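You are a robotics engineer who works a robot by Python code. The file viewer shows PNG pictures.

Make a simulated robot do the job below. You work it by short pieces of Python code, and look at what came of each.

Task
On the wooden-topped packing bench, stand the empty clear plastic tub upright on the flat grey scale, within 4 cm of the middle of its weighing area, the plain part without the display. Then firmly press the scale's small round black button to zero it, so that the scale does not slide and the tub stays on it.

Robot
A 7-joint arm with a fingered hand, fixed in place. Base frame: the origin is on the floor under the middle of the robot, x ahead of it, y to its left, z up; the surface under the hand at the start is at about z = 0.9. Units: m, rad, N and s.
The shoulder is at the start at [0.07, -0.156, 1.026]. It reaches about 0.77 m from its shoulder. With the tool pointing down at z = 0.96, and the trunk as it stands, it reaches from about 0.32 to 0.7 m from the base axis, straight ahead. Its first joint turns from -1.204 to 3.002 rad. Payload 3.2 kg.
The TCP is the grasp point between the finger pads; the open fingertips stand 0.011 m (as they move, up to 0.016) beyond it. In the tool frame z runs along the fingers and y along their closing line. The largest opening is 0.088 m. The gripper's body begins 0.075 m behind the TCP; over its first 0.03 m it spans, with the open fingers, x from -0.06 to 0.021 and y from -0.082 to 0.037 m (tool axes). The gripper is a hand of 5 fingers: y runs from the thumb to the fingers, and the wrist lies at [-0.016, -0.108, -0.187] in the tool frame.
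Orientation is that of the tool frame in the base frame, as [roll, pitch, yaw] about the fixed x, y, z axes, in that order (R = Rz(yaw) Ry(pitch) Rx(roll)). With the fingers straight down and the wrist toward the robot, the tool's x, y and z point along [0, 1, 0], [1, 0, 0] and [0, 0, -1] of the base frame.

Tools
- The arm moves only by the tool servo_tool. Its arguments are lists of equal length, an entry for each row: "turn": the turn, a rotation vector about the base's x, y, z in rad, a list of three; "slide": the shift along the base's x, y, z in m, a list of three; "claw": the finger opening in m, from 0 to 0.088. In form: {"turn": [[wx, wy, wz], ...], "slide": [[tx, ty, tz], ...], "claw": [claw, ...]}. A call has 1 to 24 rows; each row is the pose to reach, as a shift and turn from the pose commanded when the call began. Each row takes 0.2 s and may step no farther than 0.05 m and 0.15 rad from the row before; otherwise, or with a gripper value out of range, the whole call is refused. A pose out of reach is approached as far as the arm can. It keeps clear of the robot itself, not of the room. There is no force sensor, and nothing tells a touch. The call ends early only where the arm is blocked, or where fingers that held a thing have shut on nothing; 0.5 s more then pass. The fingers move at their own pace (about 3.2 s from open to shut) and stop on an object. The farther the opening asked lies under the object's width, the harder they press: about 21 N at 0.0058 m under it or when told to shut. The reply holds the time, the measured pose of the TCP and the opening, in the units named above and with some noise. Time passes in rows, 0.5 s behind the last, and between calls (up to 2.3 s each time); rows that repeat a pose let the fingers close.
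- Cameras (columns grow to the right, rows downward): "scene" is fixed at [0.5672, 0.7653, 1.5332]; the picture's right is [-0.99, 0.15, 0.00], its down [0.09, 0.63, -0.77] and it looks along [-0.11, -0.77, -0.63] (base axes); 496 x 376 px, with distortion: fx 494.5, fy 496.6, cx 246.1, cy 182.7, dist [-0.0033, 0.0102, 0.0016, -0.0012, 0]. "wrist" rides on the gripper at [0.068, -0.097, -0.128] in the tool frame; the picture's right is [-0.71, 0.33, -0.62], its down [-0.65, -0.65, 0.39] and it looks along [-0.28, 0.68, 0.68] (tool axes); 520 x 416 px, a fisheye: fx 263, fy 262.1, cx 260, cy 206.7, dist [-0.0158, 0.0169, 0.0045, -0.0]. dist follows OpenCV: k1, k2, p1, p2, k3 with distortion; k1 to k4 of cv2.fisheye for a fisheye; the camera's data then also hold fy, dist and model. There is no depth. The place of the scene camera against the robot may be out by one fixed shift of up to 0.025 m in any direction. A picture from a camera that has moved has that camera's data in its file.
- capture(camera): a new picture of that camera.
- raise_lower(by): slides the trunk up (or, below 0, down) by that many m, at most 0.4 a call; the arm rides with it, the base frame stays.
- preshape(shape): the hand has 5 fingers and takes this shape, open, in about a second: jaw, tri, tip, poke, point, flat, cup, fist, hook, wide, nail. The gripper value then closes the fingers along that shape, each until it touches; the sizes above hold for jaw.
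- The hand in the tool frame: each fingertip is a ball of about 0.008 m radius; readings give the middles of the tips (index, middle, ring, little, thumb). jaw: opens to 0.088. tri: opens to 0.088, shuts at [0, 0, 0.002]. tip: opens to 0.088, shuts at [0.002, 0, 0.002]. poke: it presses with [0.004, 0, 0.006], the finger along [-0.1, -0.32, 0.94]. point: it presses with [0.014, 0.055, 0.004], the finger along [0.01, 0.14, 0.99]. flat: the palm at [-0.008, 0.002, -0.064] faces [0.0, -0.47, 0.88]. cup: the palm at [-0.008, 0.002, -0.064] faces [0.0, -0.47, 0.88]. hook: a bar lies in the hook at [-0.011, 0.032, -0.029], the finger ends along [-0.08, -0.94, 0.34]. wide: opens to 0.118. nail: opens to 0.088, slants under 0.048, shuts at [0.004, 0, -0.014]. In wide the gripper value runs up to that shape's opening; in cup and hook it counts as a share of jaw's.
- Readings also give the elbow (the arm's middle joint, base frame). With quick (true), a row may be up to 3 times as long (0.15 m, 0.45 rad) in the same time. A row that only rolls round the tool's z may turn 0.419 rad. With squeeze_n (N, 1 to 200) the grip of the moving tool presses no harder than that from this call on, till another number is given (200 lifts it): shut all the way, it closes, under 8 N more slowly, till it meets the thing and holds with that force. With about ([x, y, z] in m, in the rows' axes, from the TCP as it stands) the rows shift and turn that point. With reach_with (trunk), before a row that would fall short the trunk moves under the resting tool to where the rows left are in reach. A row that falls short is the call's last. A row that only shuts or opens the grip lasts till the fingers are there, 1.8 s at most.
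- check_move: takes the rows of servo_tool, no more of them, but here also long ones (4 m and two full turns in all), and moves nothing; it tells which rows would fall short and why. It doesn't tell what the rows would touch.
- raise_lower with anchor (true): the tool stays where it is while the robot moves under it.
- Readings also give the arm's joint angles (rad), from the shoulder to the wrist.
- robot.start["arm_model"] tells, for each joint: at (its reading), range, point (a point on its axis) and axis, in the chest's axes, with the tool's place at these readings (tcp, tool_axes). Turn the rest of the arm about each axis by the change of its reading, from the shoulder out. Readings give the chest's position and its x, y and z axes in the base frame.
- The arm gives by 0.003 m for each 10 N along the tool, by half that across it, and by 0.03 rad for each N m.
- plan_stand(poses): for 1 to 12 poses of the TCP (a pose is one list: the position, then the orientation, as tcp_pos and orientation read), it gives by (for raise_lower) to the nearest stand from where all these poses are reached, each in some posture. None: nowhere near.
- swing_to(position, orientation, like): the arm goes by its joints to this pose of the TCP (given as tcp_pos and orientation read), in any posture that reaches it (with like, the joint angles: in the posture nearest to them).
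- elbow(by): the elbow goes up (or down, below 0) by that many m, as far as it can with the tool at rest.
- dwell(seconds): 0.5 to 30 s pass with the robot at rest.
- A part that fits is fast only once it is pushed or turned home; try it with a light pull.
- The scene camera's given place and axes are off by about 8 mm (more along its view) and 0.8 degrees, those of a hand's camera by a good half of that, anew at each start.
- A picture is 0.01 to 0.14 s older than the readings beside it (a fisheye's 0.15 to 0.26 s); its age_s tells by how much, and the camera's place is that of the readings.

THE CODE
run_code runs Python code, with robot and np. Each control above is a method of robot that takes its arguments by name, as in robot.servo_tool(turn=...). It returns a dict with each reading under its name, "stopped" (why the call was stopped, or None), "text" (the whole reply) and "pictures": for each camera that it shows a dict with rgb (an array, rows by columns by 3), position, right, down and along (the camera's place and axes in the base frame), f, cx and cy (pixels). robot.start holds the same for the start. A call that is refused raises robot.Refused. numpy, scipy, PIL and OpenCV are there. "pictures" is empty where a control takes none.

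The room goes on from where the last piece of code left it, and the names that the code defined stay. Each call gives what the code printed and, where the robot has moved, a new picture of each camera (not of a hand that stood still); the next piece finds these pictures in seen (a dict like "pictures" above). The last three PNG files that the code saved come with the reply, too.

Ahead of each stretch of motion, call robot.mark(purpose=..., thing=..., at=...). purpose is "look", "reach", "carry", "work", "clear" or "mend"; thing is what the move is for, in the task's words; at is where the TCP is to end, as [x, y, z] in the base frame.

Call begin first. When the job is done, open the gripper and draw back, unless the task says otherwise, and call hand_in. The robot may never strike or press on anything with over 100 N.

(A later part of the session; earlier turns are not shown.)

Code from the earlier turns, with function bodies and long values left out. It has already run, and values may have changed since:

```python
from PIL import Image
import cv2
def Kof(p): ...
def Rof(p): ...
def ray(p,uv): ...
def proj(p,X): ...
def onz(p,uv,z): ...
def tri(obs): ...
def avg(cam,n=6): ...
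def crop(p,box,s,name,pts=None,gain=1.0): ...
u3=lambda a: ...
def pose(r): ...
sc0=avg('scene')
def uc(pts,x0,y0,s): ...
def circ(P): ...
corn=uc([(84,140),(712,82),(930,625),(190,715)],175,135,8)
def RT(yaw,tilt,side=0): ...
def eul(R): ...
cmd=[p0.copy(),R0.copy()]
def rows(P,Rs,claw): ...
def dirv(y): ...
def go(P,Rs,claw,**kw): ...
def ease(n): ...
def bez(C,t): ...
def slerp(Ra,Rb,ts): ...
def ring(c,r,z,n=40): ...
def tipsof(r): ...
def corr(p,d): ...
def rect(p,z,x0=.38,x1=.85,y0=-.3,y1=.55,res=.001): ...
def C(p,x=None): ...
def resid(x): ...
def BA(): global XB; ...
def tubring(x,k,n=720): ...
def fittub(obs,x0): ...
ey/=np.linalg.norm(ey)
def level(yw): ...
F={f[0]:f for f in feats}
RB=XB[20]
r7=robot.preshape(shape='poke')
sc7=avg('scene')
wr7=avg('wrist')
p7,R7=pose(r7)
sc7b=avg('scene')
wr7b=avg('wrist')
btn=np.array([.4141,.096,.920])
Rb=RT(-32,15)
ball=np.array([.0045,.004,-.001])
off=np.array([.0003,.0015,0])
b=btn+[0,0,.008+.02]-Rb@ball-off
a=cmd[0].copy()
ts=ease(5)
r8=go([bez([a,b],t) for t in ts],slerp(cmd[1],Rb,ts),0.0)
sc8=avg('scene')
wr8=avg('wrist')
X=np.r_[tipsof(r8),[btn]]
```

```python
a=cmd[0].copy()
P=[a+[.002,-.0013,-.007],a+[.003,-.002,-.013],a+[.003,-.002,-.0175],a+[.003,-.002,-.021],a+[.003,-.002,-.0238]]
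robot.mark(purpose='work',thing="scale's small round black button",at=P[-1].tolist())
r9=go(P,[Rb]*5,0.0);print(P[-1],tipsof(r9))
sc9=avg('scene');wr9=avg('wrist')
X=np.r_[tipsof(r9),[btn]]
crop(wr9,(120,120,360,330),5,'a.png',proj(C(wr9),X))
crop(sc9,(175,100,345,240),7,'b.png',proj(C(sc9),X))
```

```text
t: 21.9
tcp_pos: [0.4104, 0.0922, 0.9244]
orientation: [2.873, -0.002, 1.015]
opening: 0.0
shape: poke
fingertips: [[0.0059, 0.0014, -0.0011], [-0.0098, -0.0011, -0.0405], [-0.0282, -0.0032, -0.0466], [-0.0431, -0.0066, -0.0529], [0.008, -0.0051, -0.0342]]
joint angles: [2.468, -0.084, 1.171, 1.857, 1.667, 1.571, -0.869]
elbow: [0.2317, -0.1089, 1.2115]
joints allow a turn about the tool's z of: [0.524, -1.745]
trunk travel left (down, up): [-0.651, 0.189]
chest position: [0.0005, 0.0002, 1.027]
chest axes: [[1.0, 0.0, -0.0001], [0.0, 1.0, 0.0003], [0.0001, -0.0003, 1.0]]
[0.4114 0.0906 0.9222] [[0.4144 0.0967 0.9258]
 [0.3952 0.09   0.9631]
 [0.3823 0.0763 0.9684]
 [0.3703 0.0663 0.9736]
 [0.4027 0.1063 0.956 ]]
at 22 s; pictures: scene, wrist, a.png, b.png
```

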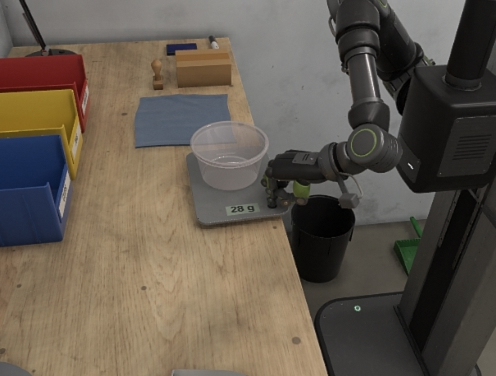

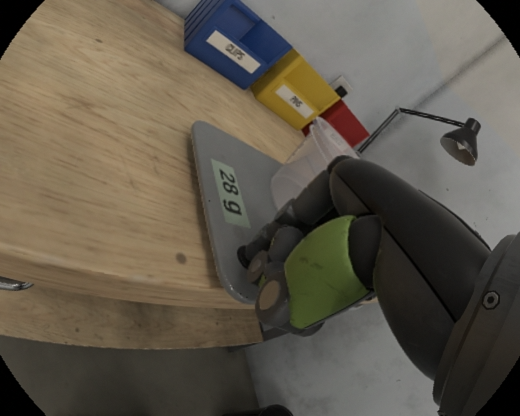

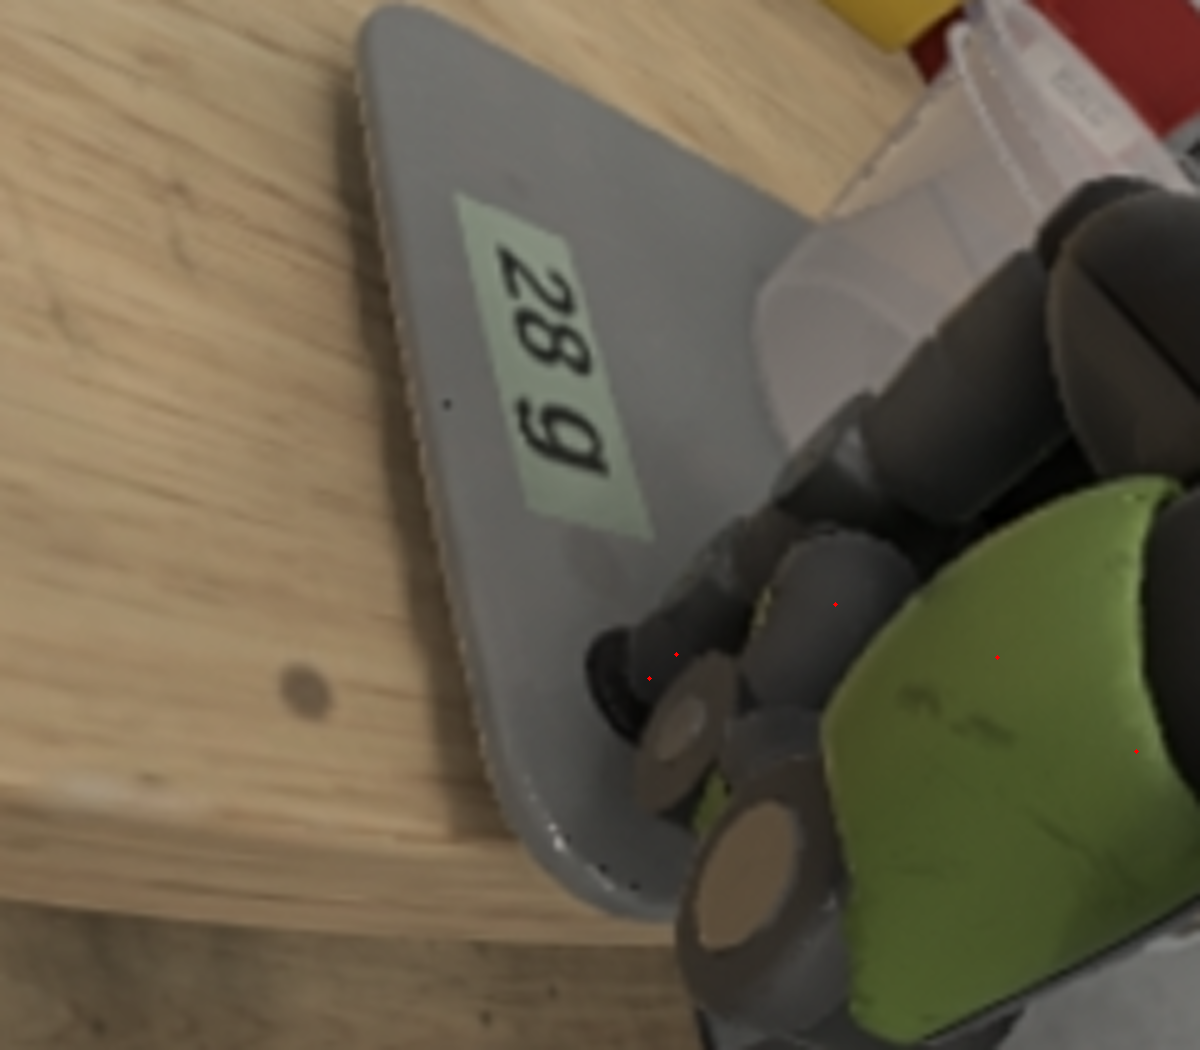

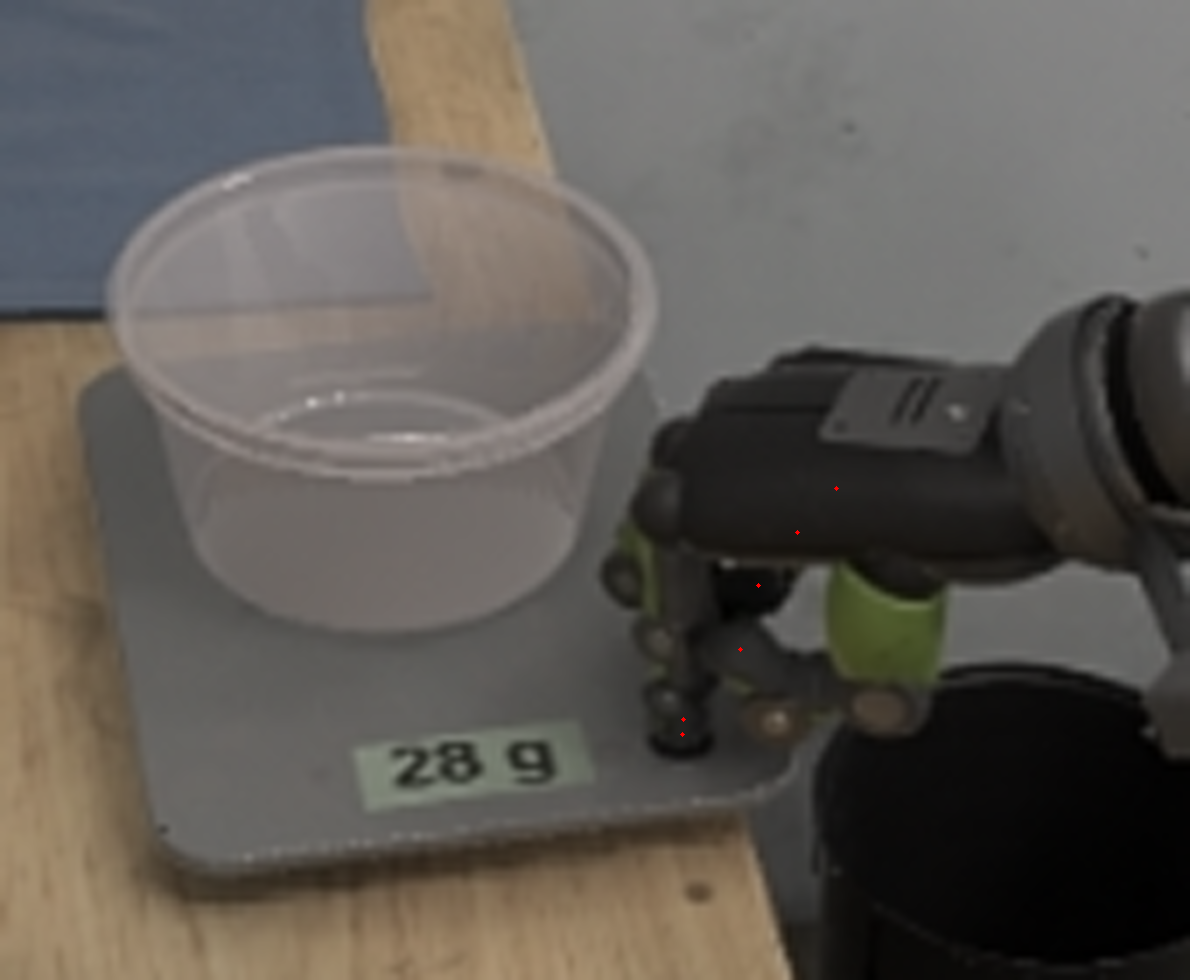

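```python
a=cmd[0].copy()
P=[a+[0,0,-.0015],a+[0,0,-.003]]
robot.mark(purpose='work',thing="scale's small round black button",at=P[-1].tolist())
r10=go(P,[Rb]*2,0.0);print(P[-1],tipsof(r10))
sc10=avg('scene');wr10=avg('wrist')
crop(wr10,(120,120,360,330),5,'a.png')
crop(sc10,(175,100,345,240),7,'b.png')
```

```text
t: 22.5
tcp_pos: [0.4101, 0.0925, 0.9239]
orientation: [2.87, -0.006, 1.014]
opening: 0.0
shape: poke
fingertips: [[0.004, 0.0016, -0.0021], [-0.0098, -0.0011, -0.0405], [-0.0282, -0.0032, -0.0466], [-0.0431, -0.0066, -0.0529], [0.008, -0.0051, -0.0342]]
joint angles: [2.466, -0.086, 1.169, 1.857, 1.663, 1.569, -0.864]
elbow: [0.2317, -0.1089, 1.2115]
joints allow a turn about the tool's z of: [0.524, -1.745]
trunk travel left (down, up): [-0.651, 0.189]
chest position: [-0.0009, -0.0018, 1.0265]
chest axes: [[1.0, 0.0, 0.0008], [0.0, 1.0, 0.0003], [-0.0008, -0.0003, 1.0]]
[0.4114 0.0906 0.9192] [[0.413  0.0954 0.9264]
 [0.3947 0.0903 0.9626]
 [0.3818 0.0766 0.9678]
 [0.3697 0.0665 0.9728]
 [0.4023 0.1066 0.9555]]
at 23 s; pictures: scene, wrist, a.png, b.png
```

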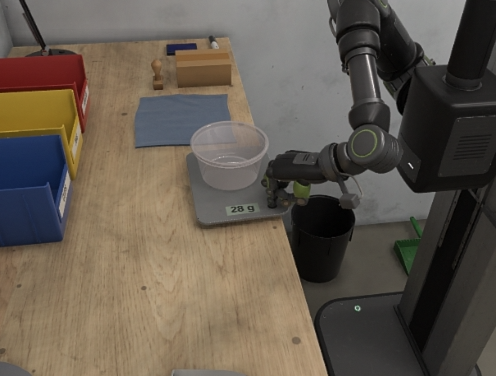

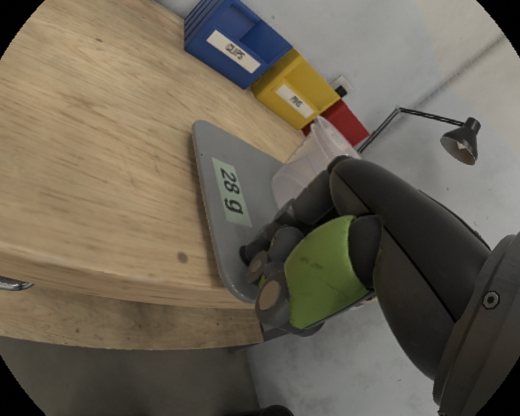

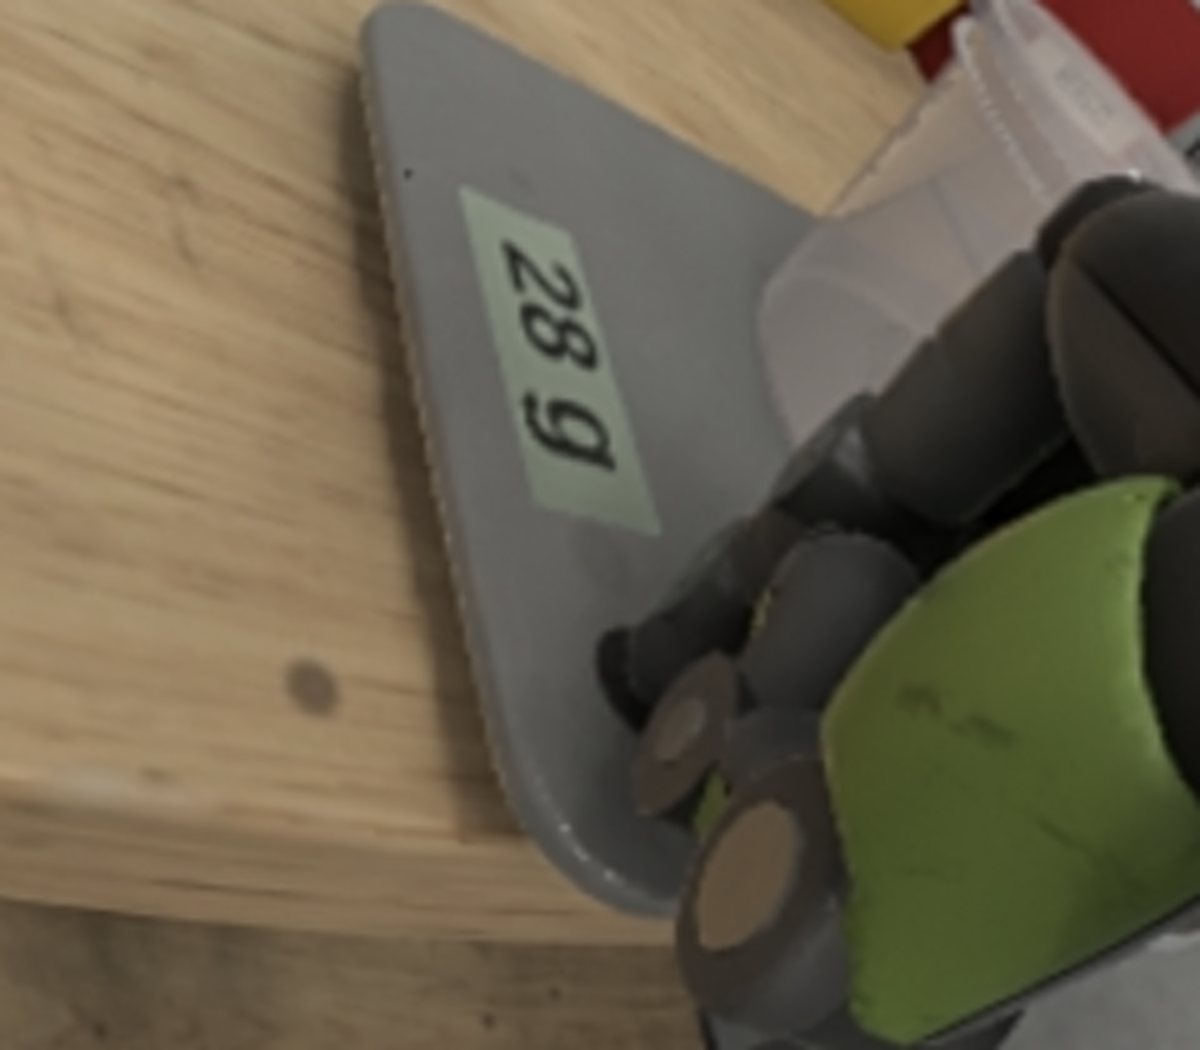

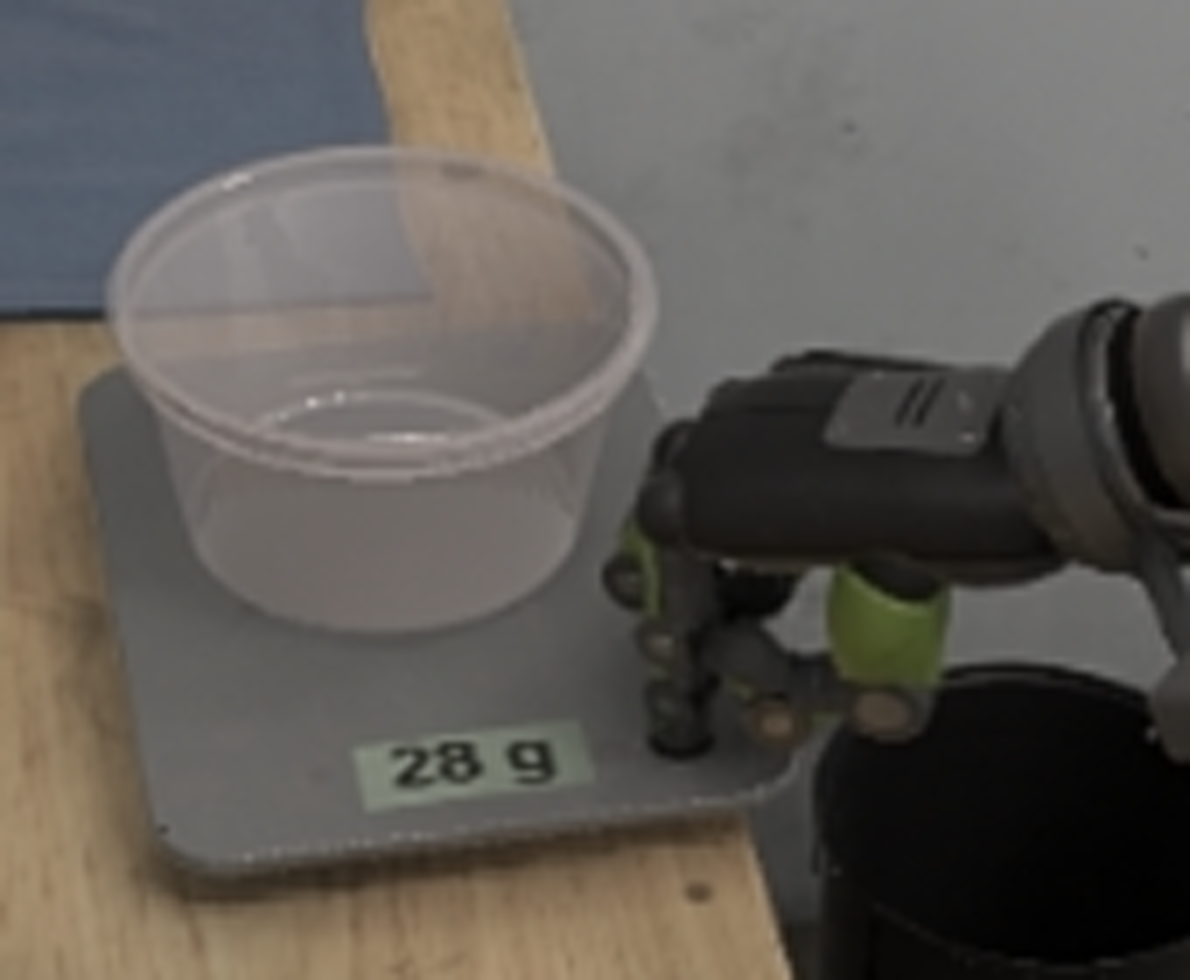

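```python
a=cmd[0].copy()
P=[a+[0,0,s] for s in (.004,.011,.021,.03)]
robot.mark(purpose='clear',thing="scale's small round black button",at=P[-1].tolist())
r11=go(P,[Rb]*4,0.0);print(P[-1],tipsof(r11))
```

```text
t: 23.9
tcp_pos: [0.4098, 0.0924, 0.9485]
orientation: [2.875, 0.0, 1.015]
opening: 0.0
shape: poke
fingertips: [[0.0054, 0.002, -0.001], [-0.0098, -0.0011, -0.0405], [-0.0282, -0.0032, -0.0466], [-0.0431, -0.0066, -0.0529], [0.008, -0.0051, -0.0342]]
joint angles: [2.498, -0.051, 1.208, 1.836, 1.695, 1.604, -0.929]
elbow: [0.2223, -0.1169, 1.2188]
joints allow a turn about the tool's z of: [0.524, -1.745]
trunk travel left (down, up): [-0.651, 0.189]
chest position: [0.0002, 0.0002, 1.0257]
chest axes: [[1.0, 0.0, -0.0004], [0.0, 1.0, 0.0002], [0.0004, -0.0002, 1.0]]
[0.4114 0.0906 0.9492] [[0.4141 0.0961 0.95  ]
 [0.3947 0.0903 0.9873]
 [0.3819 0.0766 0.9926]
 [0.3698 0.0665 0.9978]
 [0.4022 0.1065 0.9801]]
at 24 s; pictures: scene, wrist
```

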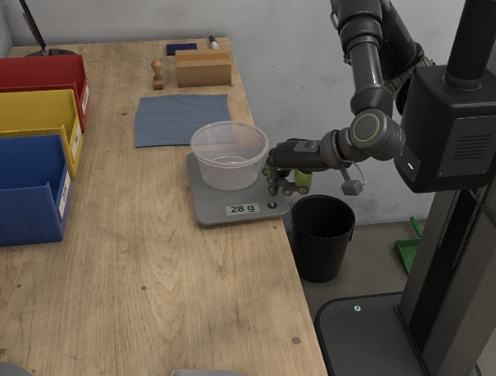

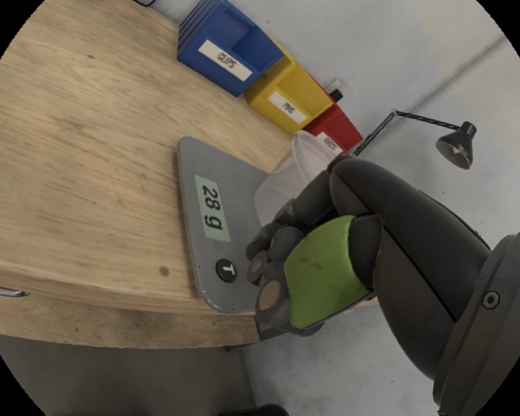

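```python
r=robot.dwell(seconds=1.0);print(r['text'])
sc11=avg('scene');wr11=avg('wrist')
crop(wr11,(170,160,300,320),7,'a.png')
im=np.concatenate([cv2.resize(np.clip(p['rgb'][225:290,210:285].astype(float)*2.2,0,255).astype(np.uint8),None,fx=7,fy=7,interpolation=cv2.INTER_CUBIC) for p in (wr8,wr9,wr10)],1)
Image.fromarray(im).save('b.png')
```

```text
t: 24.9
tcp_pos: [0.4099, 0.0923, 0.9482]
orientation: [2.875, 0.0, 1.015]
opening: 0.0
shape: poke
fingertips: [[0.0054, 0.002, -0.001], [-0.0098, -0.0011, -0.0405], [-0.0282, -0.0032, -0.0466], [-0.0431, -0.0066, -0.0529], [0.008, -0.0051, -0.0342]]
joint angles: [2.498, -0.051, 1.208, 1.836, 1.695, 1.604, -0.929]
elbow: [0.2223, -0.1169, 1.2188]
trunk travel left (down, up): [-0.651, 0.189]
chest position: [0.0001, 0.0002, 1.0257]
chest axes: [[1.0, 0.0, -0.0004], [0.0, 1.0, 0.0002], [0.0004, -0.0002, 1.0]]
at 25 s; pictures: scene, wrist, a.png, b.png
```

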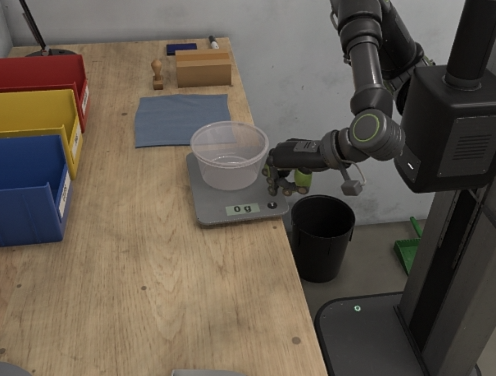

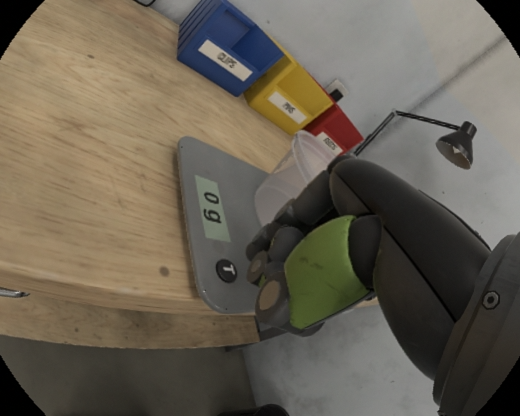

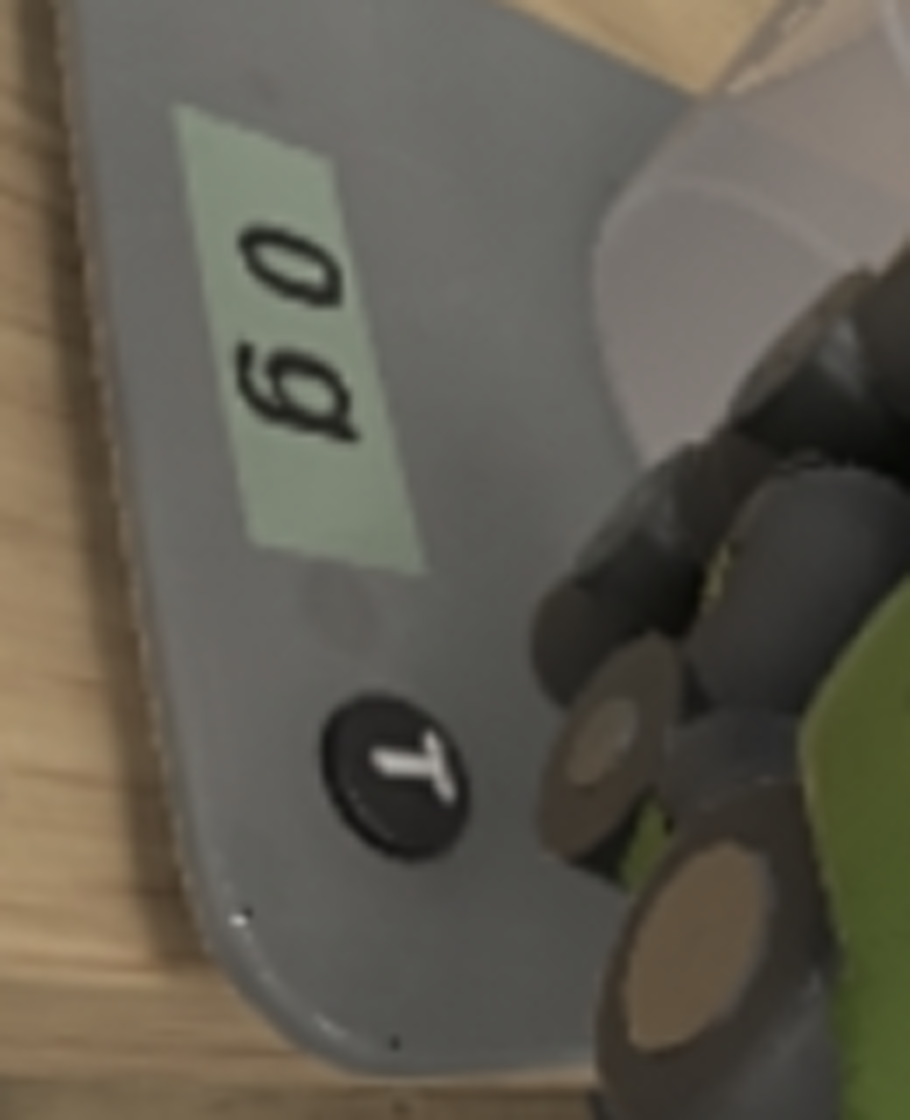

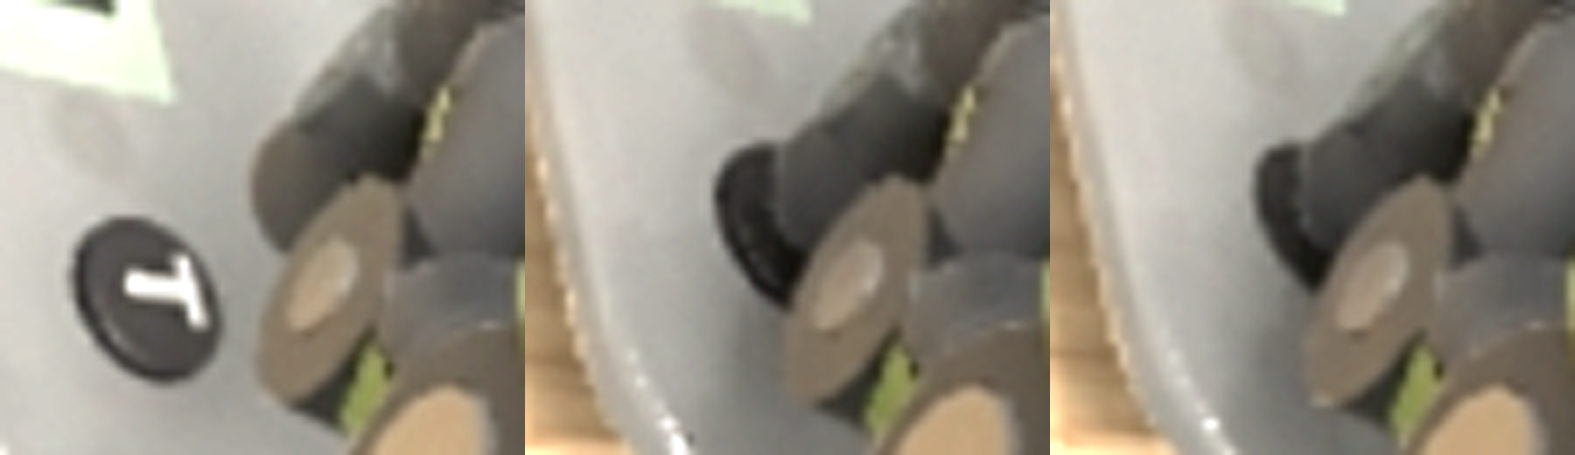

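```python
a=cmd[0].copy(); b=np.array([.405,.10,1.085]); ts=ease(6)
P=[bez([a,b],t) for t in ts]; Rs=slerp(Rb,RT(-22,12),ts**2)
chk=robot.check_move(**rows(P,Rs,0))['text'];print(chk)
if chk.startswith('every row'):
    robot.mark(purpose='clear',thing="flat grey scale",at=b.tolist())
    r12=go(P,Rs,0.0)
    print(robot.preshape(shape='jaw')['text'])
    scE=avg('scene')
    cs=onz(C(sc0),corn,XB[13]); ctr=cs.mean(0); mid=ctr-.022*ey
    obsE=[(scE,uc([(108,300),(135,235),(230,170),(370,144),(500,160),(600,205),(657,295)],175,100,7),'rim'),
    (scE,uc([(160,410),(270,465),(390,481),(510,463),(600,415)],175,100,7),'lip'),
    (scE,uc([(205,565),(280,615),(385,634),(490,615),(560,570),(385,393)],175,100,7),'bot')]
    Pb=onz(C(scE),obsE[2][1],XB[13]); c=circ(Pb)[0]; print('tub',c,'middle',mid,'off',np.linalg.norm(c[:2]-mid[:2]))
    g0=cv2.cvtColor(sc0['rgb'][195:232,185:295],cv2.COLOR_RGB2GRAY).astype(np.float32);g1=cv2.cvtColor(scE['rgb'][195:232,185:295],cv2.COLOR_RGB2GRAY).astype(np.float32)
    print('scale shift px',cv2.findTransformECC(g0,g1,np.eye(2,3,dtype=np.float32),cv2.MOTION_TRANSLATION)[1][:,2])
    crop(scE,(175,100,345,240),7,'b.png',proj(C(scE),np.r_[cs,[mid],ring(c,RB,XB[13])]))
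```

```text
every row is in reach
fingertips at the last pose, as now bent (base frame): [[0.407, 0.105, 1.086], [0.392, 0.096, 1.124], [0.381, 0.081, 1.13], [0.371, 0.068, 1.135], [0.395, 0.112, 1.117]]
t: 26.7
tcp_pos: [0.4039, 0.1033, 1.0864]
orientation: [2.929, 0.002, 1.189]
opening: 0.0
shape: poke
fingertips: [[0.0054, 0.002, -0.001], [-0.0098, -0.0011, -0.0405], [-0.0282, -0.0032, -0.0466], [-0.0431, -0.0066, -0.0529], [0.008, -0.0051, -0.0342]]
joint angles: [2.613, 0.105, 1.4, 1.648, 1.763, 1.696, -1.381]
elbow: [0.1992, -0.1532, 1.236]
joints allow a turn about the tool's z of: [0.698, -1.396]
trunk travel left (down, up): [-0.651, 0.189]
chest position: [0.0001, 0.0001, 1.0257]
chest axes: [[1.0, 0.0, -0.0004], [0.0, 1.0, 0.0003], [0.0004, -0.0003, 1.0]]
t: 27.6
tcp_pos: [0.404, 0.1032, 1.0861]
orientation: [2.929, 0.002, 1.189]
opening: 0.0841
shape: jaw
fingertips: [[0.008, 0.0468, -0.0017], [-0.0107, 0.0453, 0.0044], [-0.0306, 0.0442, 0.0005], [-0.0459, 0.0389, -0.0156], [-0.0004, -0.0473, 0.0031]]
joint angles: [2.613, 0.106, 1.4, 1.648, 1.763, 1.696, -1.379]
elbow: [0.1992, -0.1532, 1.236]
trunk travel left (down, up): [-0.651, 0.189]
chest position: [0.0001, 0.0001, 1.0257]
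chest axes: [[1.0, 0.0, -0.0004], [0.0, 1.0, 0.0003], [0.0004, -0.0003, 1.0]]
tub [ 0.4794 -0.0123  0.0558] middle [ 0.4752 -0.0076  0.9178] off 0.006249532951627394
scale shift px [-0.0101  0.0478]
at 28 s; pictures: scene, wrist, b.png
```

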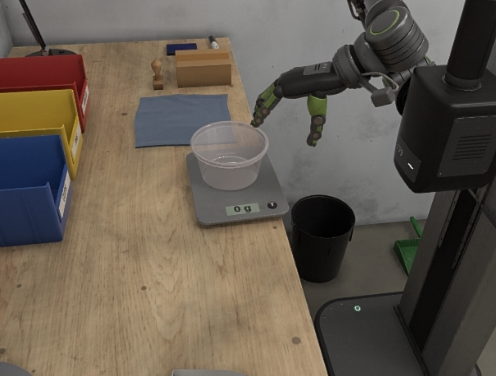

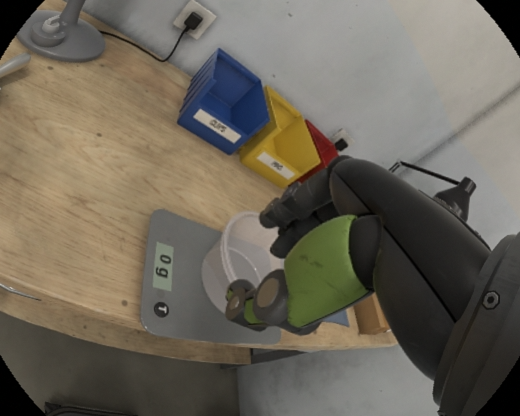

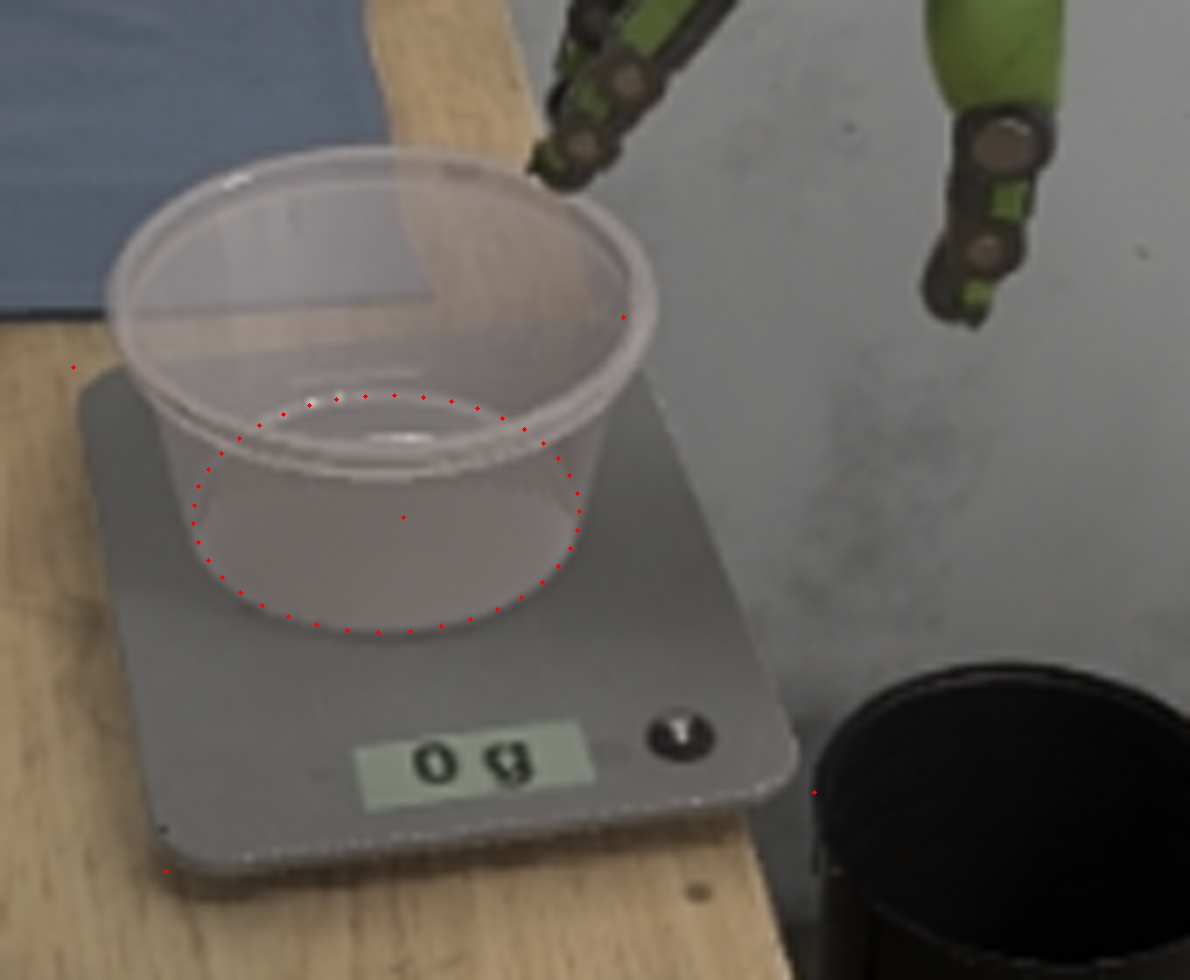

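Request:
hand_in()

```text
Handed in.
```

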